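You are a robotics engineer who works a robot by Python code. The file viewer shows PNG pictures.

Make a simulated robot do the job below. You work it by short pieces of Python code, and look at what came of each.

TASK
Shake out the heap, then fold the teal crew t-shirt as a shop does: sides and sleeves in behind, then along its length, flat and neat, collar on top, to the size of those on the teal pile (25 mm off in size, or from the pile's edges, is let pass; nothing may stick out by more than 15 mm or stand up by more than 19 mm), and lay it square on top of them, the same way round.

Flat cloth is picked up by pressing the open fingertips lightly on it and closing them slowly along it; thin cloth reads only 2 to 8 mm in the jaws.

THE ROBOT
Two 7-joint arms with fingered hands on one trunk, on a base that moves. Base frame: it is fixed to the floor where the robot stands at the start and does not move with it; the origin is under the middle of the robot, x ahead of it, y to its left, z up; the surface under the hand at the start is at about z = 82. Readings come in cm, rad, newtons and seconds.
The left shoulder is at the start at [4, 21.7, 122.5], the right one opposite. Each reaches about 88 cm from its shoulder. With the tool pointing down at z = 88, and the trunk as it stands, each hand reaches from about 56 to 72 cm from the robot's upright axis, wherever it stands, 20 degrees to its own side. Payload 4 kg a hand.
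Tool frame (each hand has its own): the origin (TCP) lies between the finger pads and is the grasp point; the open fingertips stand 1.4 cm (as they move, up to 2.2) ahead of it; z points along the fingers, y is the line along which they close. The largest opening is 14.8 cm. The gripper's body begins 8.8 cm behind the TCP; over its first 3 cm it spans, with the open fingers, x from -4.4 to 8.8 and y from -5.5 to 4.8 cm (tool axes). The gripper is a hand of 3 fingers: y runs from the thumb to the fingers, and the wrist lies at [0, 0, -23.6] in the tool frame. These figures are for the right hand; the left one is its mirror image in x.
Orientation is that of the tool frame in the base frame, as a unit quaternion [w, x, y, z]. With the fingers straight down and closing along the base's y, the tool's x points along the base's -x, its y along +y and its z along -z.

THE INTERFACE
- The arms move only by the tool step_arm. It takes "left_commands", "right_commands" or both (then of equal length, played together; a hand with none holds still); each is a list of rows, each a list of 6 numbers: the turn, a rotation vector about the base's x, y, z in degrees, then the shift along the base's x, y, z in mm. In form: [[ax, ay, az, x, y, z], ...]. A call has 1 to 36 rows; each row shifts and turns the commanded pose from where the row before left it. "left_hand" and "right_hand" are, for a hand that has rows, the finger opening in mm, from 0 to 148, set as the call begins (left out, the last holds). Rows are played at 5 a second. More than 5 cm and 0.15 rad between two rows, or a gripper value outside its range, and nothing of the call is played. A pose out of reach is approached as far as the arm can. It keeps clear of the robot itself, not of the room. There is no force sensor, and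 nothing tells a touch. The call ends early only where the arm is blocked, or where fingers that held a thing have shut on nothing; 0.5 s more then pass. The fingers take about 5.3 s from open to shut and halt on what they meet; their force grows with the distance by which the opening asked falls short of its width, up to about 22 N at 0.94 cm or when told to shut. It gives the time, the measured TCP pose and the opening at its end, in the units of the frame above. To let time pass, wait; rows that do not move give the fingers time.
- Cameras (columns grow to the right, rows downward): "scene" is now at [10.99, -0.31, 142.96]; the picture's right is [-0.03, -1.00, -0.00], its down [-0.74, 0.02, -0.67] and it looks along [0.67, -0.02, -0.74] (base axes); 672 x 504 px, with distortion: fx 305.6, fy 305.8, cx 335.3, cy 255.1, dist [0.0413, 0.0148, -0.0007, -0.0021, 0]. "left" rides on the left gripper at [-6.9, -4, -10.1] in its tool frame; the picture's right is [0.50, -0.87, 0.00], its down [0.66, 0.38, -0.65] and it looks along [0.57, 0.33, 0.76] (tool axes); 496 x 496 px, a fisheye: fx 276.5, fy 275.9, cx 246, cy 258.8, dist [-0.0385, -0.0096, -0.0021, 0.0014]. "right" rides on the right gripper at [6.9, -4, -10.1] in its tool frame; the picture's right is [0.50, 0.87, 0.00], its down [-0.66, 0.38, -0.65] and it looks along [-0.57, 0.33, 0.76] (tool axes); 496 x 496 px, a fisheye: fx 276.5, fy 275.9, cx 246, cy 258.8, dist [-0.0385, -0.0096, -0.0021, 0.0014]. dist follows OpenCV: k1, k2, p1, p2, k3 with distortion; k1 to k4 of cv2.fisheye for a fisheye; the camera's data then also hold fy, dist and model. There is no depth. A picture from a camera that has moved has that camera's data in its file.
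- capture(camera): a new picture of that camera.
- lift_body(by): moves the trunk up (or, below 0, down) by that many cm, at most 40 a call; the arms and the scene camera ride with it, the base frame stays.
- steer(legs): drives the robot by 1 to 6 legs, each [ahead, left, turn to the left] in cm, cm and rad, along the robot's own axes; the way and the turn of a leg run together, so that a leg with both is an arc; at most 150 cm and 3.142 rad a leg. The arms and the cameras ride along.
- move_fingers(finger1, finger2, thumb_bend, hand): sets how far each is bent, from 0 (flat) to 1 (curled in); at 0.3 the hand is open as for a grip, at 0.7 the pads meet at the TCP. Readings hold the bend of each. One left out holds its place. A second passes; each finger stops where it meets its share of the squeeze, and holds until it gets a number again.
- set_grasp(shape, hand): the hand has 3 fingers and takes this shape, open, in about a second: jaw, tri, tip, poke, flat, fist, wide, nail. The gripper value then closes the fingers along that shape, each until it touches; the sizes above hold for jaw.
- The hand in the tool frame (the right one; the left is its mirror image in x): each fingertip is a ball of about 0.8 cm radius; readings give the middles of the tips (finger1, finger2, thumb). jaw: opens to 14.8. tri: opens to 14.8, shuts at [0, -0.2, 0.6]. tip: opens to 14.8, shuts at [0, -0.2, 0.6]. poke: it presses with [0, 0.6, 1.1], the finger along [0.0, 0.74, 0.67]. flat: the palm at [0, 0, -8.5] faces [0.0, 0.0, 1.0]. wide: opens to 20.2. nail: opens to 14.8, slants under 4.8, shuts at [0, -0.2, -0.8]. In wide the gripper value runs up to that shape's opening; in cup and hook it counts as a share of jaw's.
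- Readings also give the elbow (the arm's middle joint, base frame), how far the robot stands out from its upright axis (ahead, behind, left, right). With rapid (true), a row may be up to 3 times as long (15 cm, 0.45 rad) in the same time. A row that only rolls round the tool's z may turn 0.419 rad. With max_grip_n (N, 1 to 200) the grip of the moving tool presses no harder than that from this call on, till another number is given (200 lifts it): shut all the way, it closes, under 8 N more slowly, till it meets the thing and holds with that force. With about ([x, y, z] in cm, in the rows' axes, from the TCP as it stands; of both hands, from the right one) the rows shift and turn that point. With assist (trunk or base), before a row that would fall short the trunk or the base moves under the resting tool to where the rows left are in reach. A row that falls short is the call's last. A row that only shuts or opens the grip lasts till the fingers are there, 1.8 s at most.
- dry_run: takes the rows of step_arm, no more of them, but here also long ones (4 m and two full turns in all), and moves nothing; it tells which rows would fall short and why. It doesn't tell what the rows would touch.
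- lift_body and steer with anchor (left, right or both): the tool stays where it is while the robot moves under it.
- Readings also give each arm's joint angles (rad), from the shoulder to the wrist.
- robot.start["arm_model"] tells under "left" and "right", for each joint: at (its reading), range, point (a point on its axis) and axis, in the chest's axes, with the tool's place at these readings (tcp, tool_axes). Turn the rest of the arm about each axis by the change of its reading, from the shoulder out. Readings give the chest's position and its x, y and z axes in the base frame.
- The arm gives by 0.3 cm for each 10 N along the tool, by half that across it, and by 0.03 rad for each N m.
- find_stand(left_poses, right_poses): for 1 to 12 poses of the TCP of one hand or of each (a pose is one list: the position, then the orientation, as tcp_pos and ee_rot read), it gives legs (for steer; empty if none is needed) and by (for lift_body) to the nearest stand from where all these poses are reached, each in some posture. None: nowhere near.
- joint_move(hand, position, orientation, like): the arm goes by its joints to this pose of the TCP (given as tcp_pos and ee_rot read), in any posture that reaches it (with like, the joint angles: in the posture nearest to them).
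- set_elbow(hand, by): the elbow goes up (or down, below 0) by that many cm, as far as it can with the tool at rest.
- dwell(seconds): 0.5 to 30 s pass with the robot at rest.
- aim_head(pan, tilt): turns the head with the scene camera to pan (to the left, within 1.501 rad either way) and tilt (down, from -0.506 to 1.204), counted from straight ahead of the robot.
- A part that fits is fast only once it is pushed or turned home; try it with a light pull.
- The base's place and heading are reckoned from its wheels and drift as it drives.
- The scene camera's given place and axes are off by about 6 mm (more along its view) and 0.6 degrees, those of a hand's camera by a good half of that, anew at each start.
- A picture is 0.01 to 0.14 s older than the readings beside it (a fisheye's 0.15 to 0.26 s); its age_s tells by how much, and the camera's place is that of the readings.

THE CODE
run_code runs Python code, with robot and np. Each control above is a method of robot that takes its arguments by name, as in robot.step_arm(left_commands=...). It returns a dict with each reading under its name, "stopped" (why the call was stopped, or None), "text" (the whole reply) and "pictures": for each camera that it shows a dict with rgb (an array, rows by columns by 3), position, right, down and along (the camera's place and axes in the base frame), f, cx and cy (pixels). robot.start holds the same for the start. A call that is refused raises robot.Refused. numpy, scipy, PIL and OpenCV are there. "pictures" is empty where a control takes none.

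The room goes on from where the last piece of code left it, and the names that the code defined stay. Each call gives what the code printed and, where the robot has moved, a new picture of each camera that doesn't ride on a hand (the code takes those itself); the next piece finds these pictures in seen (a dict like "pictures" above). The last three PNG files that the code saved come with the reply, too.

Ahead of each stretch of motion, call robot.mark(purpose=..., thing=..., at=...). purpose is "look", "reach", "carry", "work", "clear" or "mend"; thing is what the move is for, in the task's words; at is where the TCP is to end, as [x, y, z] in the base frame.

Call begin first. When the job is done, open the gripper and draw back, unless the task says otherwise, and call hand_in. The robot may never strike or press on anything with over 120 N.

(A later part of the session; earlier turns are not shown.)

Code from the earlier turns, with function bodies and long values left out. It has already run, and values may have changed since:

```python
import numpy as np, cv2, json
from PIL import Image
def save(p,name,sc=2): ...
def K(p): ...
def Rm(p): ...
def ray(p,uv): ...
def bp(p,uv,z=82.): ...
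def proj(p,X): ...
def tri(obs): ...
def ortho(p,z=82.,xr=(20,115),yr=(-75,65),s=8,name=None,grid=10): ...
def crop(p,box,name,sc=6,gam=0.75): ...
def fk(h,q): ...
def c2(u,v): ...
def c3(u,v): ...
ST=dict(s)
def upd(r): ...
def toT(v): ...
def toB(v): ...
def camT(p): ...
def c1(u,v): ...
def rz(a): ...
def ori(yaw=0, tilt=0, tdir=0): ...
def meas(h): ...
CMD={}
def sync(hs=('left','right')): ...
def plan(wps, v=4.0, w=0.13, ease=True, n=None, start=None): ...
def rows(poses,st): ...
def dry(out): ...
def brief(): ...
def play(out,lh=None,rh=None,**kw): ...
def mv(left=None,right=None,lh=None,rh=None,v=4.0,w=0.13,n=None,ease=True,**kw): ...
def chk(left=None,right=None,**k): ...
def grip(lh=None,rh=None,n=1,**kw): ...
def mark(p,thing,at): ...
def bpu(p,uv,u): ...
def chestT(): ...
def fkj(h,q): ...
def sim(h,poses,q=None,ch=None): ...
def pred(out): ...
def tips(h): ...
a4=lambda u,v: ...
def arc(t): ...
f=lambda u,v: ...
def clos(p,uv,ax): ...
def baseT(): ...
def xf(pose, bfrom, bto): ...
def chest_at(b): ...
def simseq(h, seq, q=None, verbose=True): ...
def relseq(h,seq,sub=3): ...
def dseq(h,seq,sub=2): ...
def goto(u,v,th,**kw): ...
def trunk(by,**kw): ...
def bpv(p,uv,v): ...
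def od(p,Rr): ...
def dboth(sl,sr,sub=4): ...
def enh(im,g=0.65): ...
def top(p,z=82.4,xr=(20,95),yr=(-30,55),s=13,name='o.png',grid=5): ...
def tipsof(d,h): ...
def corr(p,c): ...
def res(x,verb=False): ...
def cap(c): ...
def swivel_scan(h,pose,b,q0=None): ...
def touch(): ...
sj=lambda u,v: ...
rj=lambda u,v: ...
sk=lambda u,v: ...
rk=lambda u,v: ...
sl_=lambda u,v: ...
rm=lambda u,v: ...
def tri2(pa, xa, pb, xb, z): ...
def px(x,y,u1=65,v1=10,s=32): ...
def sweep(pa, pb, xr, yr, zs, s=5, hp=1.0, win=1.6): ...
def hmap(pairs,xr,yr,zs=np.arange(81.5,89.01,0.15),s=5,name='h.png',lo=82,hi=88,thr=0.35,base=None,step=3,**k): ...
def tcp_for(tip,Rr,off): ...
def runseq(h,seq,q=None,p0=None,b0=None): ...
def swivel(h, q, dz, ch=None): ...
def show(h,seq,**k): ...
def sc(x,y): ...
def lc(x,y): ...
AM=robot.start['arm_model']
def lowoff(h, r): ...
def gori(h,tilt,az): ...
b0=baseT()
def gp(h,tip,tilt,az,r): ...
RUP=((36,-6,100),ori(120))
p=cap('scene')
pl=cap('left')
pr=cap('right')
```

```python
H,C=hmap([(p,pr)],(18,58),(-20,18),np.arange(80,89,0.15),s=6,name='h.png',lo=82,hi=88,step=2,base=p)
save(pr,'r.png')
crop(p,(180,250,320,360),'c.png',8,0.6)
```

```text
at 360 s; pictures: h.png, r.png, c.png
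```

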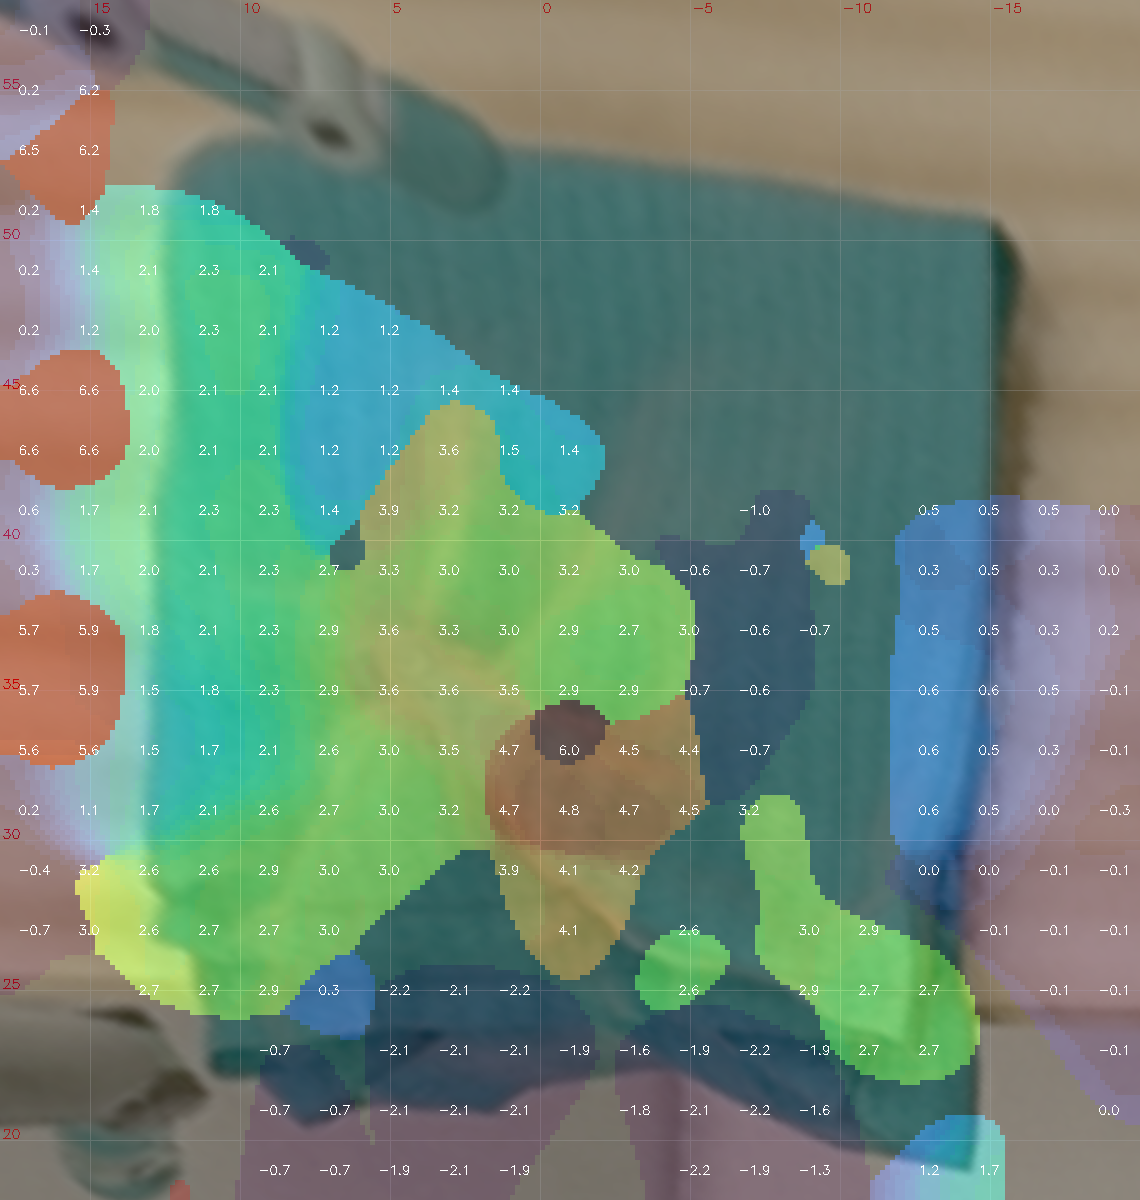

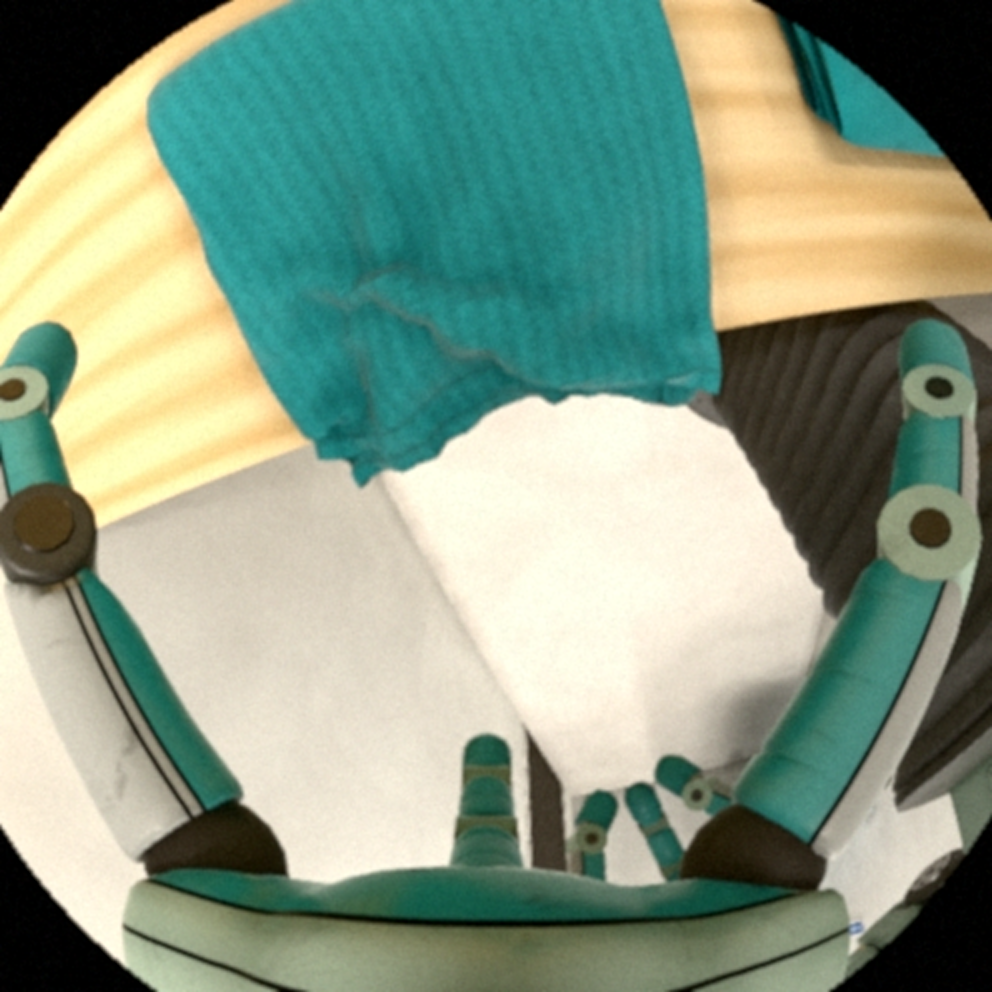

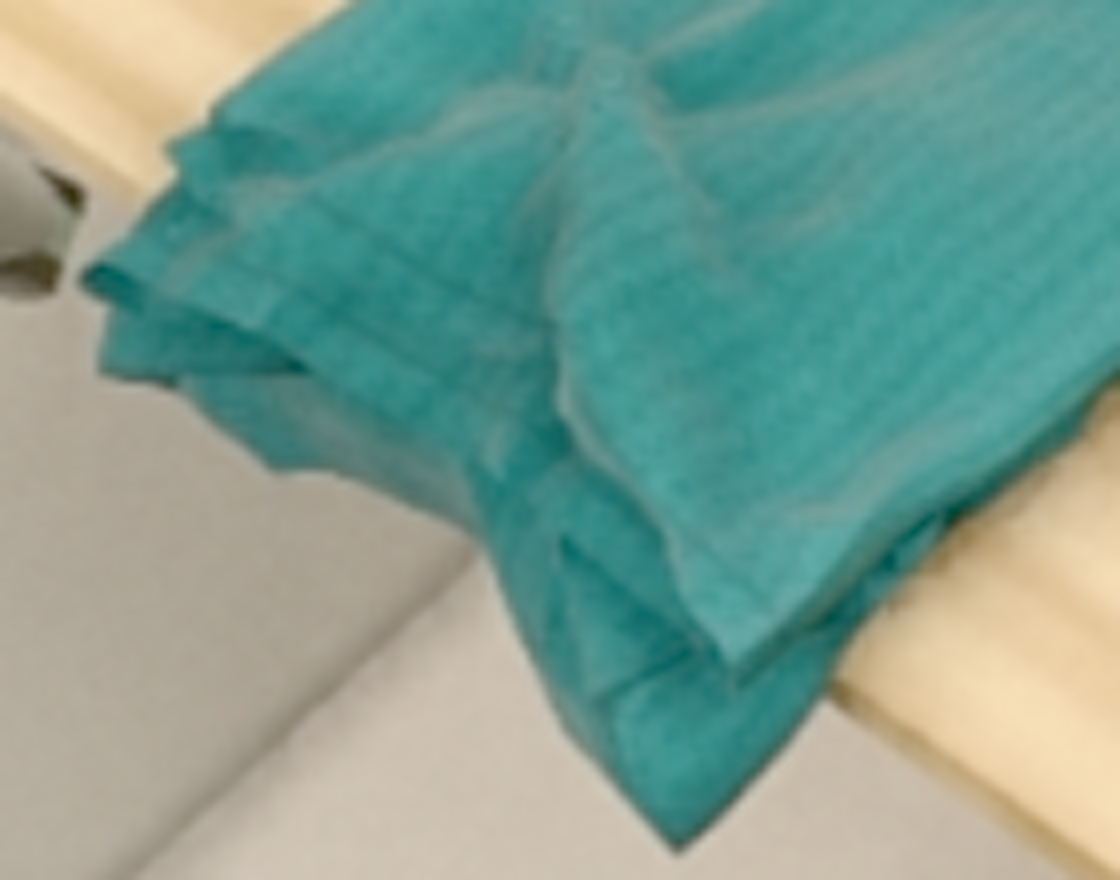

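```python
a=top(pl,z=0,xr=(-110,30),yr=(-70,60),s=5,name=None,grid=10); b=top(pr,z=0,xr=(-110,30),yr=(-70,60),s=5,name=None,grid=10)
Image.fromarray(np.hstack([np.array(a),np.array(b)])).save('o.png')
def sc(x,y): return (180+x/8,250+y/8)
def lc(x,y): return (130+x/4,y/4)
for nm,a,b in [('L shoulder corner',sc(100,375),lc(278,380)),('L collar peak',sc(275,472),lc(423,340)),('L hem back corner',sc(82,283),lc(225,355)),('L hem front',sc(168,150),lc(183,238)),('R collar peak',sc(565,735),lc(775,385)),('R shoulder',sc(680,853),lc(1003,483)),('R hem front',sc(735,665),lc(1061,393))]:
    X,e=tri([(p,a),(pl,b)]); print(nm,X.round(1),e)
```

```text
L shoulder corner [21.5 11.  80. ] [0.05, 0.05]
L collar peak [23.2  7.4 75.9] [0.09, 0.09]
L hem back corner [22.3 11.1 83.4] [0.09, 0.09]
L hem front [26.4 12.1 84.5] [0.1, 0.1]
R collar peak [22.3 -4.8 74. ] [0.1, 0.1]
R shoulder [ 20.  -12.3  79.3] [0.21, 0.21]
R hem front [ 22.7 -12.7  85. ] [0.23, 0.23]
at 360 s; pictures: o.png
```

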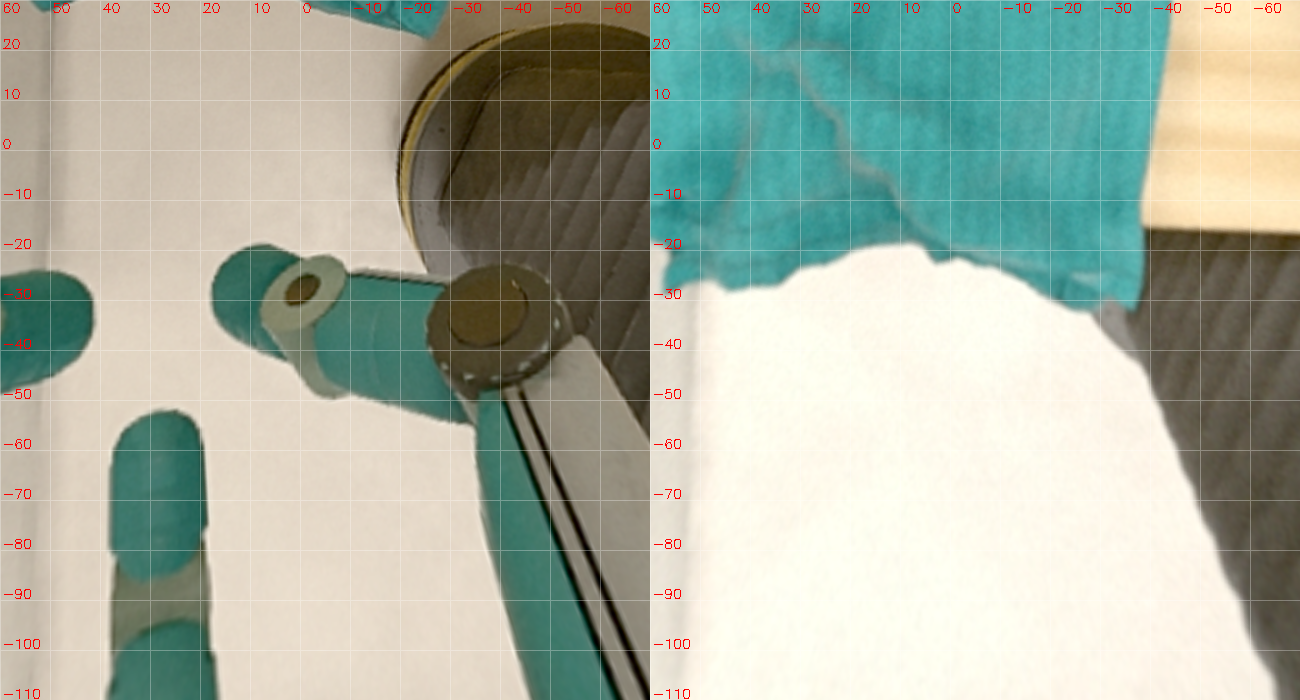

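```python
mark('reach','shoulders of the folded teal t-shirt',(24,-10.5,84))
upd(robot.set_grasp(shape='jaw',hand='right'))
goto(-38,-9,-2)
trunk(-10.5)
upd(robot.aim_head(pan=0.12,tilt=0.62)); sync()
brief(); print(baseT())
p=cap('scene'); pl=cap('left'); pr=cap('right')
top(p,z=82.25,xr=(12,80),yr=(-55,25),s=14,name='o.png')
Image.fromarray(np.hstack([pl['rgb'],pr['rgb']])).resize((1488,744)).save('lr.png')
```

```text
left tcp [ 8.01 -5.45 93.63] err [0. 0. 0.] z-axis [ 0.34 -0.04 -0.94] w 2.66 elbow [ -2.  23. 122.] q [2.011, 0.36, -1.822, 2.08, -2.068, 1.552, -0.922]
right tcp [ 17.35 -23.28  92.56] err [0. 0. 0.] z-axis [ 0.  0. -1.] w 14.7 elbow [ -2. -44. 120.] q [1.944, 0.44, -1.934, 1.466, -1.731, 1.698, 0.864]
base [-38.1  -9.2] 0.002 chest z 108.06 t 368.0 stopped None
[-38.12210232  -9.21654029   0.11459156 108.06      ]
at 368 s; pictures: scene, o.png, lr.png
```

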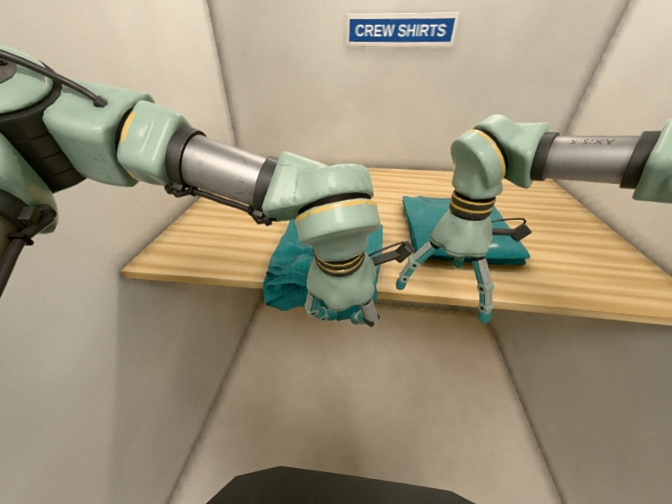

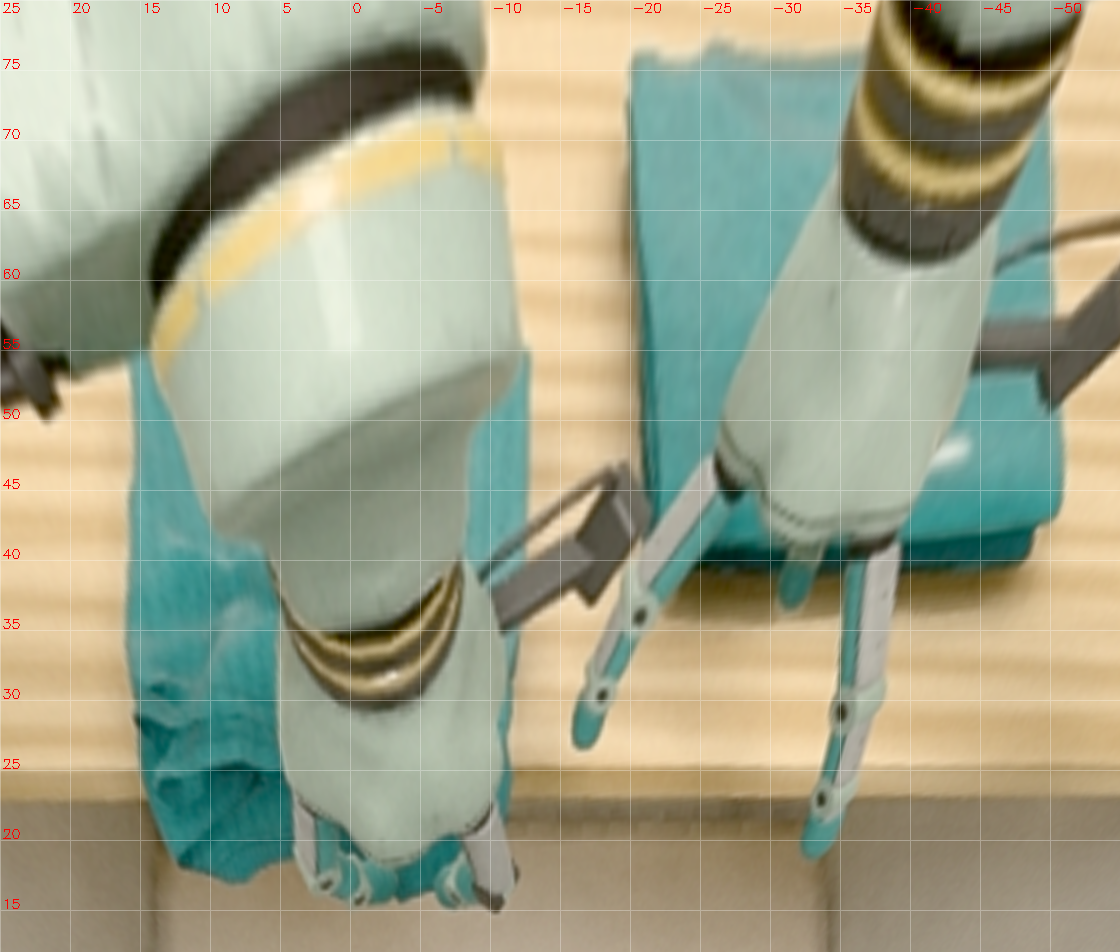

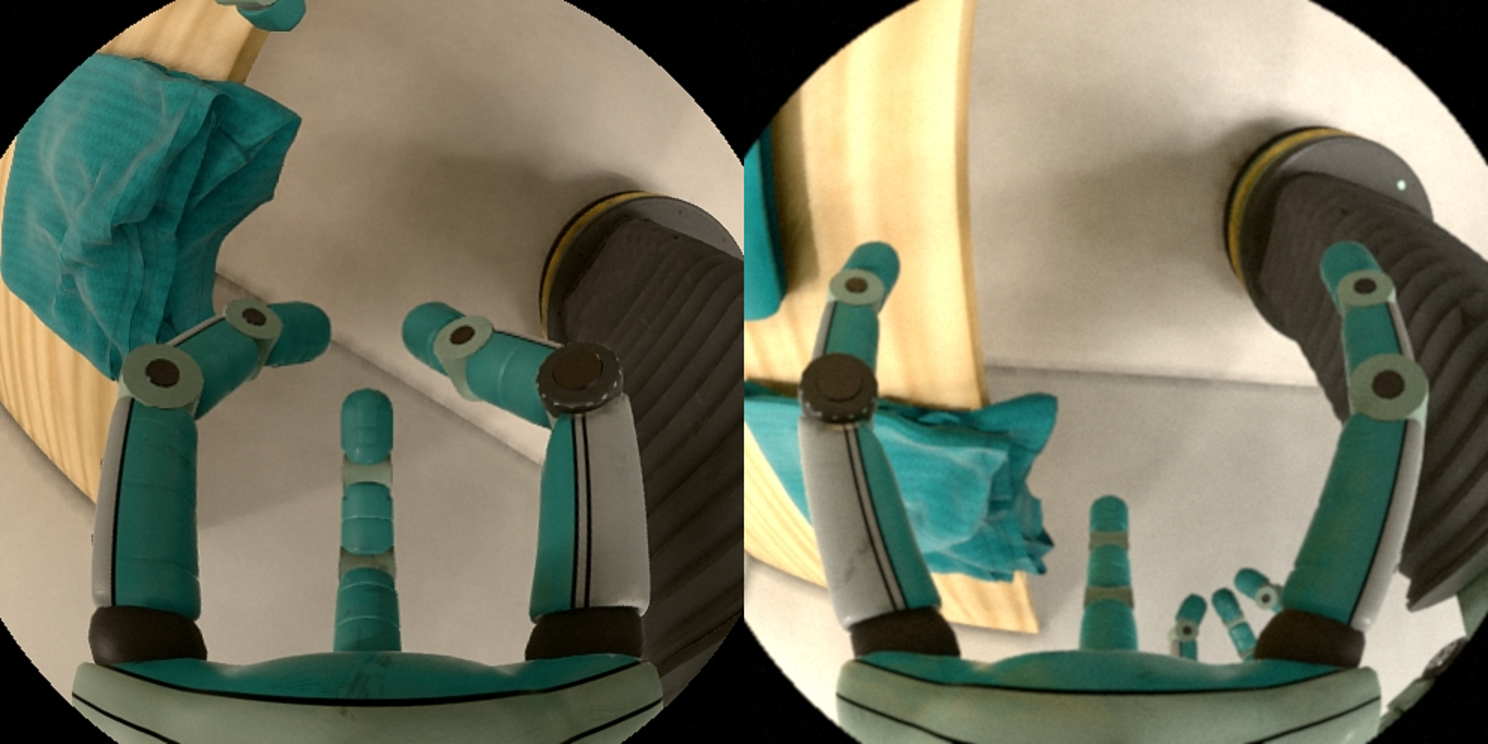

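```python
def L15(x,y): return (x/1.5,y/1.5)
def R15(x,y): return ((x-744)/1.5,y/1.5)
for nm,a,b in [('R shoulder',L15(301,119),R15(1057,397)),('R hem front',L15(217,95),R15(1007,450)),('R collar peak',L15(273,198),R15(1040,451))]:
    X,e=tri([(pl,a),(pr,b)]); print(nm,X.round(1),e)
for uv in [(963,10),(960,150),(966,300),(977,400)]: print('edge R',np.round(bp(pr,R15(uv[0],uv[1]),82.25),1))
crop(p,(245,240,345,325),'c.png',10,0.6)
crop(pr,(90,240,230,430),'c2.png',6,0.8)
```

```text
R shoulder [ 20.4 -10.1  79. ] [0.03, 0.03]
R hem front [ 23.2 -10.4  84.9] [0.06, 0.06]
R collar peak [21.3 -3.6 78.3] [0.94, 0.94]
edge R [[ 25.5 -36.9  82.2]]
edge R [[ 25.3 -28.9  82.2]]
edge R [[ 25.5 -20.1  82.2]]
edge R [[ 25.7 -12.3  82.2]]
at 368 s; pictures: c.png, c2.png
```

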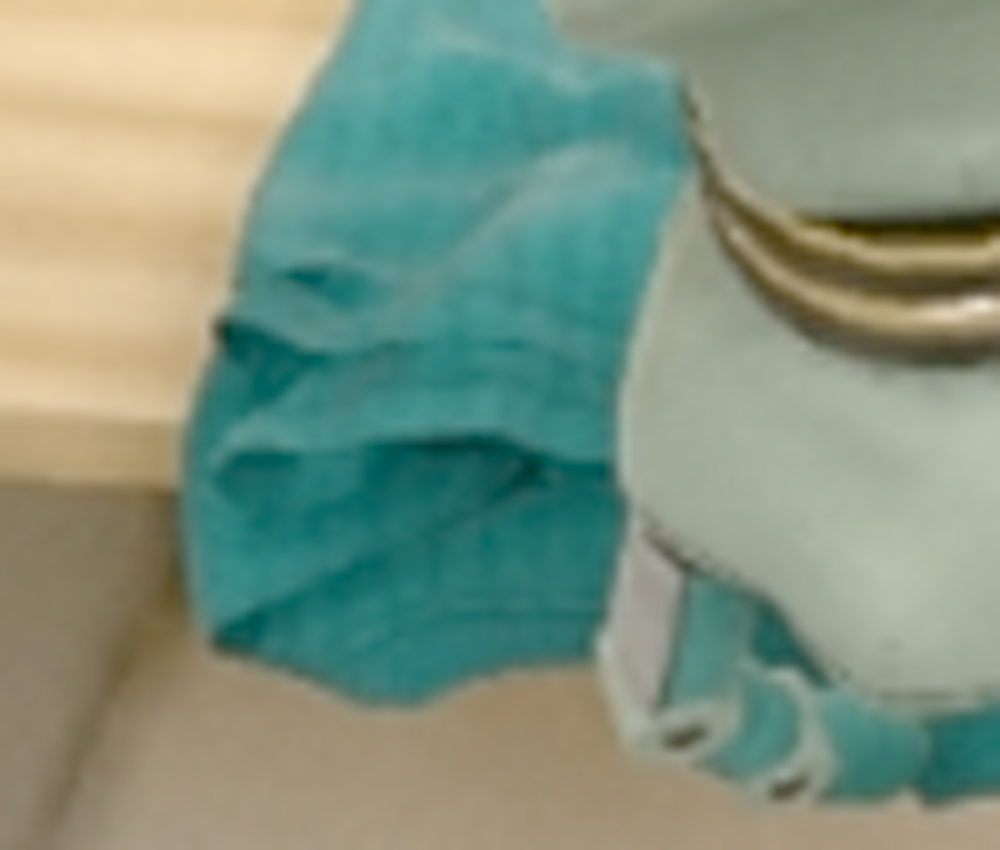

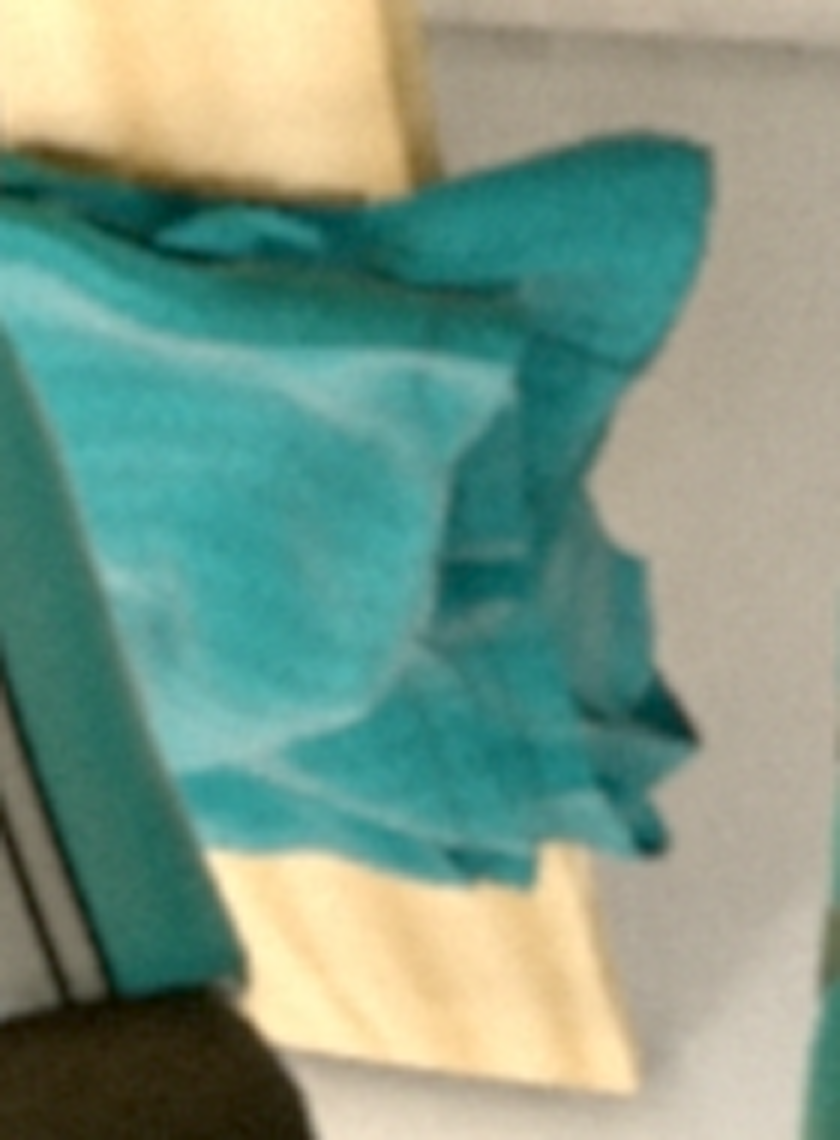

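```python
def rayof(pic,uv):
    X=bp(pic,uv,pic['position'][2]-10) if False else None
def ray_(pic,uv):
    a=np.array(bp(pic,uv,0.)).ravel(); b=np.array(bp(pic,uv,50.)).ravel(); return a,b
def onplane(h,pic,uv,fdir,off):
    P,Rr=meas(h); a,b=ray_(pic,uv); a=Rr.T@(a-P); b=Rr.T@(b-P)
    cam=np.array([6.9*(1 if h=='right' else -1),-4,-10.1])
    n=np.array([-fdir[1],fdir[0],0]); n=n*np.sign(n@cam)
    t=(off-n@a)/(n@(b-a)); X=a+t*(b-a); return round(X[:2]@np.array(fdir),2),round(X[2],2)
print(ST['left_fingertips'],ST['right_fingertips'])
for nm,uv,off in [('PIP',(160,371),1.05),('DIP',(253,316),.95),('tip',(310,330),0),('root',(147,650),1.0)]:
    print('L26',nm,onplane('left',pl,L15(*uv),(0,-1),off),onplane('left',pl,L15(*uv),(-.866,.5),off))
for nm,uv,off in [('PIP',(1386,384),1.05),('DIP',(1364,286),.95),('tip',(1345,266),0),('root',(1305,640),1.0)]:
    print('R148',nm,onplane('right',pr,R15(*uv),(0,-1),off),onplane('right',pr,R15(*uv),(.866,.5),off))
def sc(x,y): return (245+x/10,240+y/10)
def rc(x,y): return (90+x/6,240+y/6)
for nm,a,b in [('L shoulder',sc(212,645),rc(698,742)),('L hem back',sc(215,475),rc(662,852)),('L hem front',sc(218,322),rc(535,886)),('L collar',sc(400,705),rc(648,560))]:
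    X,e=tri([(p,a),(pr,b)]); print(nm,X.round(1),e)
print({k:v for k,v in ST.items() if 'bend' in k or 'fing' in k})
```

```text
[[-1.77, 1.12, 0.53], [1.79, 1.13, 0.61], [0.02, -2.1, 0.61]] [[7.21, 4.08, 0.48], [-7.12, 4.18, 0.51], [-0.05, -8.18, 0.54]]
L26 PIP (np.float64(-13.45), np.float64(7.51)) (np.float64(4.95), np.float64(-4.28))
L26 DIP (np.float64(-5.77), np.float64(6.82)) (np.float64(3.72), np.float64(-1.29))
L26 tip (np.float64(-2.73), np.float64(4.37)) (np.float64(1.99), np.float64(0.66))
L26 root (np.float64(-5.61), np.float64(-8.33)) (np.float64(3.7), np.float64(-8.97))
R148 PIP (np.float64(-35.58), np.float64(19.97)) (np.float64(6.37), np.float64(-5.1))
R148 DIP (np.float64(2355.02), np.float64(-2638.87)) (np.float64(7.55), np.float64(-2.01))
R148 tip (np.float64(1102.02), np.float64(-1407.89)) (np.float64(8.14), np.float64(0.51))
R148 root (np.float64(-4.81), np.float64(-8.08)) (np.float64(3.59), np.float64(-8.87))
L shoulder [21.1 13.5 79.3] [0.23, 0.23]
L hem back [22.  13.1 83.5] [0.0, 0.0]
L hem front [25.7 14.  84.7] [0.07, 0.07]
L collar [23.   9.9 75.4] [0.07, 0.07]
{'left_bend': [0.63, 0.63, 0.63], 'left_fingertips': [[-1.77, 1.12, 0.53], [1.79, 1.13, 0.61], [0.02, -2.1, 0.61]], 'right_bend': [0.3, 0.3, 0.29], 'right_fingertips': [[7.21, 4.08, 0.48], [-7.12, 4.18, 0.51], [-0.05, -8.18, 0.54]]}
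at 368 s; pictures: none, as the robot has not moved
```

```python
FORK=np.array([0,0.45,0.6])
def fori(h,T,az):
    return ori(90+az,T,az) if h=='right' else ori(90-az,T,-az)
def fp(h,tip,T,az):
    Rr=fori(h,T,az); return (tcp_for(tip,Rr,FORK),Rr)
B=baseT()
for T,az in [(50,25),(50,35),(55,30),(45,25),(60,40)]:
    print('T',T,'az',az)
    for h,v0 in [('left',11.7),('right',-8.2)]:
        s=1 if h=='left' else -1
        seq=[(fp(h,(13,v0+s*3,76),T,az),B),(fp(h,(24.1,v0,74),T,az),B),(fp(h,(24.1,v0,82),T,az),B)]
        show(h,seq)
```

```text
T 50 az 25
l [13. 15. 77.] [-38.  -9.   0.] e [-19.  45.  99.] maxv 44.5 q [ 0.99  1.15 -1.45  2.17 -2.95  0.86  0.78] q2min 0.46 q4 2.12 2.26 q5 -2.95 err 0.0
l [24. 12. 75.] [-38.  -9.   0.] e [-11.  39.  97.] maxv 44.0 q [ 1.1   0.88 -1.49  1.76 -2.73  0.73  0.65] q2min 0.88 q4 1.76 2.13 q5 -2.93 err 0.0
l [24. 12. 83.] [-38.  -9.   0.] e [-11.  40. 101.] maxv 40.0 q [ 1.28  0.93 -1.5   1.87 -2.59  0.87  0.56] q2min 0.89 q4 1.77 1.87 q5 -2.72 err 0.0
r [ 13. -11.  77.] [-38.  -9.   0.] e [  1. -42. 107.] maxv -42.1 q [ 1.58  0.38 -2.21  2.15 -3.31  1.35  1.54] q2min 0.38 q4 1.57 2.15 q5 -3.31 err 0.0
r [24. -8. 75.] [-38.  -9.   0.] e [  2. -38. 105.] maxv -38.5 q [ 1.53  0.28 -2.14  1.67 -3.04  0.93  1.5 ] q2min 0.28 q4 1.67 2.1 q5 -3.28 err 0.0
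r [24. -8. 83.] [-38.  -9.   0.] e [  1. -39. 112.] maxv -38.6 q [ 1.72  0.3  -2.13  1.78 -2.86  0.95  1.44] q2min 0.28 q4 1.69 1.78 q5 -3.03 err 0.0
T 50 az 35
l [13. 15. 77.] [-38.  -9.   0.] e [-20.  45. 100.] maxv 45.1 q [ 1.01  1.18 -1.45  2.09 -2.62  0.63  0.49] q2min 0.46 q4 2.09 2.21 q5 -2.62 err 0.0
l [24. 12. 75.] [-38.  -9.   0.] e [-11.  39.  98.] maxv 44.6 q [ 1.15  0.9  -1.54  1.67 -2.33  0.54  0.29] q2min 0.9 q4 1.67 2.05 q5 -2.6 err 0.0
l [24. 12. 83.] [-38.  -9.   0.] e [-11.  41. 102.] maxv 40.5 q [ 1.32  0.95 -1.54  1.78 -2.24  0.69  0.23] q2min 0.91 q4 1.68 1.78 q5 -2.33 err 0.0
r [ 13. -11.  77.] [-38.  -9.   0.] e [ -1. -46. 105.] maxv -44.5 q [ 1.51  0.51 -2.11  2.13 -3.24  1.1   1.35] q2min 0.46 q4 1.57 2.14 q5 -3.24 err 0.0
r [24. -8. 75.] [-38.  -9.   0.] e [  1. -41. 104.] maxv -41.1 q [ 1.5   0.36 -2.08  1.64 -2.96  0.71  1.33] q2min 0.36 q4 1.64 2.08 q5 -3.22 err 0.0
r [24. -8. 83.] [-38.  -9.   0.] e [  1. -42. 111.] maxv -41.2 q [ 1.7   0.37 -2.1   1.75 -2.78  0.73  1.29] q2min 0.36 q4 1.66 1.75 q5 -2.95 err 0.0
T 55 az 30
l [13. 15. 77.] [-38.  -9.   0.] e [-21.  45.  98.] maxv 45.1 q [ 0.87  1.18 -1.36  2.13 -2.94  0.65  0.77] q2min 0.47 q4 2.12 2.25 q5 -2.94 err 0.0
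l [24. 12. 75.] [-38.  -9.   0.] e [-13.  40.  96.] maxv 44.6 q [ 1.05  0.91 -1.46  1.73 -2.69  0.54  0.62] q2min 0.91 q4 1.73 2.09 q5 -2.92 err 0.0
l [24. 12. 83.] [-38.  -9.   0.] e [-12.  41. 101.] maxv 40.9 q [ 1.24  0.97 -1.5   1.85 -2.55  0.67  0.54] q2min 0.92 q4 1.74 1.85 q5 -2.68 err 0.0
r [ 13. -11.  77.] [-38.  -9.   0.] e [ -0. -45. 105.] maxv -44.5 q [ 1.52  0.45 -2.19  2.16 -3.47  1.29  1.51] q2min 0.45 q4 1.58 2.17 q5 -3.47 err 0.0
r [24. -8. 75.] [-38.  -9.   0.] e [  1. -40. 104.] maxv -40.4 q [ 1.49  0.33 -2.13  1.69 -3.22  0.86  1.56] q2min 0.33 q4 1.69 2.11 q5 -3.44 err 0.0
r [24. -8. 83.] [-38.  -9.   0.] e [  1. -41. 110.] maxv -40.5 q [ 1.68  0.36 -2.14  1.81 -3.04  0.88  1.51] q2min 0.34 q4 1.7 1.81 q5 -3.21 err 0.0
T 45 az 25
l [13. 15. 77.] [-38.  -9.   0.] e [-18.  44. 100.] maxv 44.1 q [ 1.09  1.12 -1.5   2.16 -2.82  0.94  0.68] q2min 0.45 q4 2.11 2.24 q5 -2.82 err 0.0
l [24. 12. 75.] [-38.  -9.   0.] e [-10.  38.  98.] maxv 43.6 q [ 1.17  0.86 -1.52  1.73 -2.6   0.81  0.53] q2min 0.86 q4 1.73 2.12 q5 -2.8 err 0.0
l [24. 12. 83.] [-38.  -9.   0.] e [-10.  39. 102.] maxv 39.2 q [ 1.34  0.9  -1.52  1.83 -2.48  0.95  0.46] q2min 0.86 q4 1.75 1.83 q5 -2.59 err 0.0
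r [ 13. -11.  77.] [-38.  -9.   0.] e [  1. -42. 108.] maxv -42.1 q [ 1.61  0.38 -2.17  2.12 -3.13  1.28  1.47] q2min 0.38 q4 1.56 2.12 q5 -3.13 err 0.0
r [24. -8. 75.] [-38.  -9.   0.] e [  2. -38. 106.] maxv -38.0 q [ 1.55  0.27 -2.12  1.63 -2.84  0.9   1.36] q2min 0.27 q4 1.63 2.08 q5 -3.1 err 0.0
r [24. -8. 83.] [-38.  -9.   0.] e [  1. -39. 112.] maxv -38.1 q [ 1.73  0.29 -2.1   1.73 -2.66  0.92  1.29] q2min 0.27 q4 1.65 1.73 q5 -2.82 err 0.0
T 60 az 40
l [13. 15. 77.] [-38.  -9.   0.] e [-22.  46.  98.] maxv 45.6 q [ 0.8   1.21 -1.31  2.01 -2.57  0.3   0.45] q2min 0.48 q4 2.01 2.21 q5 -2.57 err 0.0
l [24. 12. 75.] [-38.  -9.   0.] e [-12.  40.  98.] maxv 45.1 q [ 1.15  0.93 -1.64  1.61 -2.2   0.15  0.28] q2min 0.93 q4 1.61 1.98 q5 -2.53 err 0.0
l [24. 12. 83.] [-38.  -9.   0.] e [-13.  42. 103.] maxv 41.6 q [ 1.34  1.   -1.69  1.75 -2.12  0.29  0.25] q2min 0.94 q4 1.63 1.75 q5 -2.19 err 0.0
r [ 13. -11.  77.] [-38.  -9.   0.] e [ -4. -50. 101.] maxv -44.9 q [ 1.38  0.61 -2.07  2.12 -3.54  0.99  1.41] q2min 0.47 q4 1.6 2.17 q5 -3.54 err 0.0
r [24. -8. 75.] [-38.  -9.   0.] e [ -1. -44. 100.] maxv -43.9 q [ 1.38  0.44 -2.02  1.65 -3.35  0.61  1.53] q2min 0.44 q4 1.65 2.07 q5 -3.51 err 0.0
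r [24. -8. 83.] [-38.  -9.   0.] e [ -0. -45. 108.] maxv -44.0 q [ 1.6   0.46 -2.08  1.78 -3.17  0.65  1.5 ] q2min 0.44 q4 1.66 1.78 q5 -3.33 err 0.0
at 368 s; pictures: none, as the robot has not moved
```

```python
print('table left end',bp(p,(122,271),82.25).round(1),bp(p,(195,203),82.25).round(1),'floor/wall',bp(p,(170,500),0).round(1),bp(p,(258,312),0).round(1))
print('from right cam',bp(pr,rc(636,1088),82.25).round(1))
B=baseT()
for cz in [102,98]:
  for T,az in [(45,30),(45,40),(50,35)]:
    print('cz',cz,'T',T,'az',az)
    B2=B.copy(); B2[3]=cz; dz=B[3]-cz
    for h,v0 in [('left',11.7),('right',-8.2)]:
        s=1 if h=='left' else -1
        seq=[(fp(h,(16,v0+s*2,75+dz),T,az),B),(fp(h,(16,v0+s*2,75),T,az),B2),(fp(h,(24.1,v0,74),T,az),B2),(fp(h,(24.1,v0,82),T,az),B2)]
        r_=runseq(h,seq); print('  ',h[0],[(x['e'].tolist(),float(x['maxv']),float(x['qmin'][4])) for x in r_[1:]],'pre q5',r_[0]['qmin'][4])
```

```text
table left end [[24.9 49.2 82.2]] [[60.8 49.5 82.2]] floor/wall [[ 4.1 50.6  0. ]] [[88.6 49.2  0. ]]
from right cam [[25.3 46.6 82.2]]
cz 102 T 45 az 30
   l [([-16.0, 44.0, 96.0], 43.6, -2.52), ([-10.0, 39.0, 95.0], 43.2, -2.51), ([-10.0, 40.0, 99.0], 39.9, -2.36)] pre q5 -2.52
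   r [([0.0, -44.0, 104.0], -43.9, -2.89), ([1.0, -40.0, 103.0], -40.5, -2.87), ([0.0, -41.0, 109.0], -40.5, -2.64)] pre q5 -2.89
cz 102 T 45 az 40
   l [([-16.0, 44.0, 97.0], 44.0, -2.2), ([-10.0, 40.0, 96.0], 43.6, -2.19), ([-10.0, 40.0, 100.0], 40.2, -2.04)] pre q5 -2.21
   r [([-1.0, -47.0, 103.0], -46.6, -2.76), ([1.0, -42.0, 103.0], -42.3, -2.74), ([-0.0, -43.0, 109.0], -42.4, -2.47)] pre q5 -2.76
cz 102 T 50 az 35
   l [([-18.0, 44.0, 95.0], 44.4, -2.44), ([-12.0, 40.0, 94.0], 44.1, -2.43), ([-11.0, 41.0, 98.0], 41.0, -2.26)] pre q5 -2.44
   r [([-1.0, -46.0, 102.0], -46.1, -3.02), ([1.0, -42.0, 102.0], -42.4, -3.0), ([-0.0, -43.0, 108.0], -42.5, -2.78)] pre q5 -3.02
cz 98 T 45 az 30
   l [([-16.0, 44.0, 94.0], 43.9, -2.43), ([-10.0, 40.0, 93.0], 43.5, -2.42), ([-10.0, 40.0, 97.0], 39.9, -2.31)] pre q5 -2.43
   r [([-0.0, -44.0, 103.0], -44.3, -2.78), ([1.0, -41.0, 102.0], -41.0, -2.76), ([-0.0, -41.0, 108.0], -41.1, -2.55)] pre q5 -2.78
cz 98 T 45 az 40
   l [([-16.0, 44.0, 94.0], 44.3, -2.14), ([-10.0, 40.0, 94.0], 43.9, -2.13), ([-10.0, 40.0, 97.0], 40.2, -2.01)] pre q5 -2.15
   r [([-1.0, -47.0, 101.0], -47.0, -2.65), ([0.0, -43.0, 101.0], -42.9, -2.62), ([-1.0, -43.0, 107.0], -42.9, -2.36)] pre q5 -2.65
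cz 98 T 50 az 35
   l [([-18.0, 45.0, 93.0], 44.8, -2.36), ([-12.0, 41.0, 92.0], 44.4, -2.35), ([-11.0, 41.0, 96.0], 41.0, -2.21)] pre q5 -2.36
   r [([-1.0, -47.0, 101.0], -46.6, -2.91), ([0.0, -43.0, 100.0], -43.0, -2.89), ([-1.0, -43.0, 107.0], -43.0, -2.67)] pre q5 -2.91
at 368 s; pictures: none, as the robot has not moved
```

```python
B=baseT()
for h,v0 in [('left',11.7),('right',-8.2)]:
  s=1 if h=='left' else -1
  q0=np.array(ST[h+'_joint angles'])
  for de in ([6,0,-10,-18,-25] if h=='left' else [0,-6,-12,-18]):
    o=swivel(h,q0,de) if de else q0
    q=o[0] if isinstance(o,tuple) else o
    for T,az in [(45,30),(50,30)]:
        seq=[(fp(h,(16,v0+s*1,76),T,az),B),(fp(h,(24.1,v0,74),T,az),B),(fp(h,(24.1,v0,82),T,az),B)]
        r_=runseq(h,seq,q=q); print(h[0],de,T,az,'q',np.round(q,1),[(x['e'].tolist(),float(x['maxv']),float(x['qmin'][4])) for x in r_], r_[-1]['q'])
```

```text
l 6 45 30 q [ 2.2  0.3 -2.1  2.1 -1.9  1.2 -0.8] [([-14.0, 42.0, 103.0], 42.4, -2.71), ([-9.0, 38.0, 103.0], 42.0, -2.69), ([-9.0, 39.0, 108.0], 39.1, -2.46)] [ 1.59  0.89 -1.89  1.79 -2.3   0.68  0.53]
l 6 50 30 q [ 2.2  0.3 -2.1  2.1 -1.9  1.2 -0.8] [([-15.0, 43.0, 101.0], 43.1, -2.86), ([-10.0, 39.0, 101.0], 42.7, -2.84), ([-10.0, 40.0, 106.0], 40.0, -2.63)] [ 1.53  0.93 -1.85  1.83 -2.46  0.61  0.66]
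l 0 45 30 q [ 2.   0.4 -1.8  2.1 -2.1  1.6 -0.9] [([-15.0, 43.0, 99.0], 42.6, -2.65), ([-10.0, 38.0, 98.0], 42.2, -2.63), ([-10.0, 40.0, 102.0], 39.5, -2.44)] [ 1.32  0.91 -1.5   1.79 -2.35  0.89  0.29]
l 0 50 30 q [ 2.   0.4 -1.8  2.1 -2.1  1.6 -0.9] [([-17.0, 43.0, 98.0], 43.1, -2.76), ([-12.0, 39.0, 97.0], 42.7, -2.74), ([-11.0, 40.0, 101.0], 40.3, -2.54)] [ 1.27  0.94 -1.47  1.83 -2.43  0.79  0.39]
l -10 45 30 q [ 1.7  0.4 -1.4  2.1 -2.5  2.1 -1.2] [([-19.0, 39.0, 87.0], 38.7, -2.69), ([-14.0, 34.0, 87.0], 38.2, -2.69), ([-12.0, 35.0, 90.0], 35.5, -2.63)] [ 0.82  0.73 -0.7   1.79 -2.61  1.39 -0.2 ]
l -10 50 30 q [ 1.7  0.4 -1.4  2.1 -2.5  2.1 -1.2] [([-21.0, 39.0, 86.0], 39.0, -2.7), ([-16.0, 34.0, 85.0], 38.3, -2.69), ([-13.0, 36.0, 89.0], 35.9, -2.61)] [ 0.74  0.75 -0.65  1.83 -2.6   1.28 -0.17]
l -18 45 30 q [ 1.4  0.3 -1.1  2.1 -3.   2.7 -1.7] [([-20.0, 21.0, 75.0], 27.7, -3.22), ([-15.0, 17.0, 78.0], 20.3, -3.22), ([-11.0, 20.0, 81.0], 20.3, -3.26)] [ 0.62  0.21  0.02  1.79 -3.26  2.06 -1.01]
l -18 50 30 q [ 1.4  0.3 -1.1  2.1 -3.   2.7 -1.7] [([-21.0, 19.0, 74.0], 27.6, -3.18), ([-16.0, 16.0, 77.0], 18.5, -3.16), ([-13.0, 19.0, 79.0], 18.9, -3.21)] [ 0.56  0.17  0.09  1.83 -3.21  1.98 -1.04]
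l -25 45 30 q [ 1.4  0.3 -1.   2.1 -3.5  3.1 -2.2] [([-16.0, 6.0, 77.0], 23.3, -3.88), ([-11.0, 4.0, 82.0], 5.5, -3.83), ([-8.0, 6.0, 83.0], 6.3, -3.92)] [ 0.73 -0.21  0.51  1.79 -3.92  2.4  -1.76]
l -25 50 30 q [ 1.4  0.3 -1.   2.1 -3.5  3.1 -2.2] [([-16.0, 4.0, 78.0], 23.1, -3.83), ([-11.0, 2.0, 82.0], 3.7, -3.74), ([-9.0, 5.0, 83.0], 4.6, -3.84)] [ 0.72 -0.26  0.6   1.83 -3.84  2.33 -1.8 ]
r 0 45 30 q [ 1.9  0.4 -1.9  1.5 -1.7  1.7  0.9] [([1.0, -42.0, 107.0], -42.2, -3.01), ([1.0, -39.0, 105.0], -39.4, -2.99), ([1.0, -40.0, 112.0], -39.5, -2.78)] [ 1.71  0.33 -2.07  1.73 -2.61  0.84  1.18]
r 0 50 30 q [ 1.9  0.4 -1.9  1.5 -1.7  1.7  0.9] [([0.0, -43.0, 106.0], -42.7, -3.19), ([1.0, -40.0, 104.0], -40.2, -3.18), ([1.0, -41.0, 111.0], -40.2, -2.99)] [ 1.69  0.35 -2.09  1.77 -2.83  0.86  1.34]
r -6 45 30 q [ 1.7  0.5 -1.6  1.5 -2.1  2.   0.8] [([-2.0, -45.0, 98.0], -44.9, -3.02), ([-1.0, -42.0, 98.0], -41.8, -3.0), ([0.0, -43.0, 103.0], -41.9, -2.81)] [ 1.44  0.41 -1.66  1.73 -2.7   1.13  0.76]
r -6 50 30 q [ 1.7  0.5 -1.6  1.5 -2.1  2.   0.8] [([-2.0, -46.0, 97.0], -45.1, -3.17), ([-1.0, -43.0, 97.0], -42.6, -3.15), ([-0.0, -43.0, 103.0], -42.7, -2.96)] [ 1.42  0.43 -1.69  1.77 -2.83  1.08  0.88]
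r -12 45 30 q [ 1.5  0.4 -1.2  1.5 -2.6  2.4  0.5] [([-6.0, -44.0, 89.0], -43.8, -3.13), ([-5.0, -41.0, 89.0], -40.6, -3.11), ([-2.0, -41.0, 94.0], -40.7, -2.96)] [ 1.12  0.37 -1.19  1.73 -2.89  1.44  0.32]
r -12 50 30 q [ 1.5  0.4 -1.2  1.5 -2.6  2.4  0.5] [([-7.0, -45.0, 88.0], -43.9, -3.21), ([-5.0, -42.0, 88.0], -41.6, -3.2), ([-3.0, -42.0, 93.0], -41.7, -3.03)] [ 1.08  0.4  -1.21  1.77 -2.96  1.35  0.4 ]
r -18 45 30 q [ 1.4  0.4 -0.9  1.5 -3.4  3.1 -0.2] [([-16.0, -31.0, 76.0], -31.4, -3.66), ([-12.0, -28.0, 79.0], -28.2, -3.5), ([-8.0, -29.0, 82.0], -28.3, -3.43)] [ 0.71 -0.   -0.47  1.73 -3.43  1.89 -0.49]
r -18 50 30 q [ 1.4  0.4 -0.9  1.5 -3.4  3.1 -0.2] [([-18.0, -31.0, 75.0], -31.2, -3.68), ([-14.0, -28.0, 78.0], -28.4, -3.46), ([-10.0, -30.0, 81.0], -28.5, -3.4)] [ 0.65 -0.   -0.45  1.77 -3.4   1.77 -0.46]
at 368 s; pictures: none, as the robot has not moved
```

```python
TT=45; AZ={'left':30,'right':40}
def FP(h,tip): return fp(h,tip,TT,AZ[h])
mark('reach','shoulders of the folded teal t-shirt',(24,11.7,83))
upd(robot.set_elbow(hand='left',by=-8.5)); sync()
wl=[FP('left',(15.5,12.5,83))]; wr=[FP('right',(15.5,-9.5,83))]
out=plan({'left':wl,'right':wr}); pred(out); print(dry(out))
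brief()
```

```text
left rows 16 elbow end [-17.  42.  94.] max v 42.0 min z 94.0 q end [ 0.81  0.98 -0.83  2.14 -2.59  1.33  0.1 ] qmin [ 0.8  0.4 -1.5  2.1 -2.6  1.3 -1.1] qmax [ 1.7  1.  -0.8  2.2 -2.4  2.   0.1]
right rows 16 elbow end [ -1. -46. 110.] max v -44.0 min z 110.0 q end [ 1.67  0.51 -1.96  2.06 -2.72  0.96  1.03] qmin [ 1.7  0.4 -2.   1.5 -2.7  1.   0.9] qmax [ 1.9  0.5 -1.9  2.1 -1.7  1.7  1. ]
['every row is in reach']
left tcp [ 8.01 -5.44 93.62] err [0. 0. 0.] z-axis [ 0.34 -0.04 -0.94] w 2.66 elbow [  0.  23. 114.] q [1.754, 0.382, -1.506, 2.079, -2.356, 1.969, -1.141]
right tcp [ 17.34 -23.28  92.56] err [0. 0. 0.] z-axis [ 0.  0. -1.] w 14.7 elbow [ -2. -44. 120.] q [1.948, 0.44, -1.934, 1.466, -1.731, 1.702, 0.862]
base [-38.1  -9.2] 0.002 chest z 107.85 t 369.2 stopped None
at 369 s; pictures: scene
```

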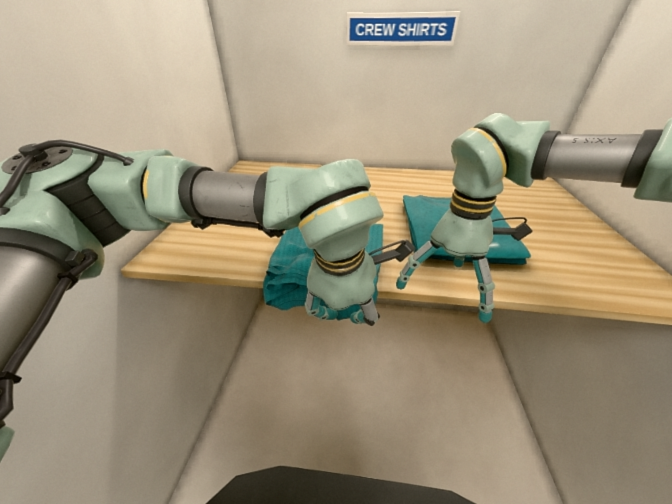

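```python
AZ={'left':25,'right':40}
wl=[FP('left',(17,10,82.5))]; wr=[FP('right',(16,-9.5,82.5))]
out=plan({'left':wl,'right':wr}); pred(out)
E=np.array([x[1] for x in sim('left',out['left'])]); print(E[:,1].max())
if E[:,1].max()<40.8:
    upd(robot.move_fingers(finger1=0.68,finger2=0.68,thumb_bend=0.0,hand='right'))
    upd(robot.move_fingers(finger1=0.68,finger2=0.68,thumb_bend=0.0,hand='left'))
    mv(left=wl,right=wr)
    brief(); print(ST['left_fingertips'],ST['left_bend'],ST['right_fingertips'],ST['right_bend'])
    pl=cap('left'); pr=cap('right')
    Image.fromarray(np.hstack([pl['rgb'],pr['rgb']])).resize((1488,744)).save('lr.png')
```

```text
left rows 17 elbow end [-14.  39.  92.] max v 39.0 min z 92.0 q end [ 0.84  0.87 -0.88  2.13 -2.77  1.45  0.2 ] qmin [ 0.8  0.4 -1.5  2.1 -2.8  1.5 -1.1] qmax [ 1.7  0.9 -0.9  2.2 -2.4  2.   0.2]
right rows 17 elbow end [ -1. -46. 110.] max v -44.0 min z 110.0 q end [ 1.65  0.51 -1.96  2.03 -2.72  0.95  1.03] qmin [ 1.7  0.4 -2.   1.5 -2.7  0.9  0.9] qmax [ 1.9  0.5 -1.9  2.  -1.7  1.7  1. ]
38.86772411671338
left tcp [16.89 10.02 83.25] err [-0.02 -0.02  0.01] z-axis [ 0.64 -0.3  -0.71] w 11.13 elbow [-14.  39.  92.] q [0.831, 0.871, -0.864, 2.15, -2.786, 1.466, 0.202]
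right tcp [15.92 -9.49 83.28] err [0.   0.08 0.04] z-axis [ 0.54  0.45 -0.71] w 10.54 elbow [ -1. -46. 110.] q [1.646, 0.513, -1.946, 2.053, -2.733, 0.976, 1.021]
base [-38.1  -9.2] 0.002 chest z 108.0 t 377.9 stopped None
[[-1.04, 0.6, 0.65], [1.02, 0.51, 0.63], [-0.01, -11.82, -1.94]] [0.68, 0.68, 0.01] [[0.94, 0.59, 0.56], [-0.99, 0.55, 0.67], [0.0, -11.2, -1.47]] [0.68, 0.68, 0.0]
at 378 s; pictures: scene, lr.png
```

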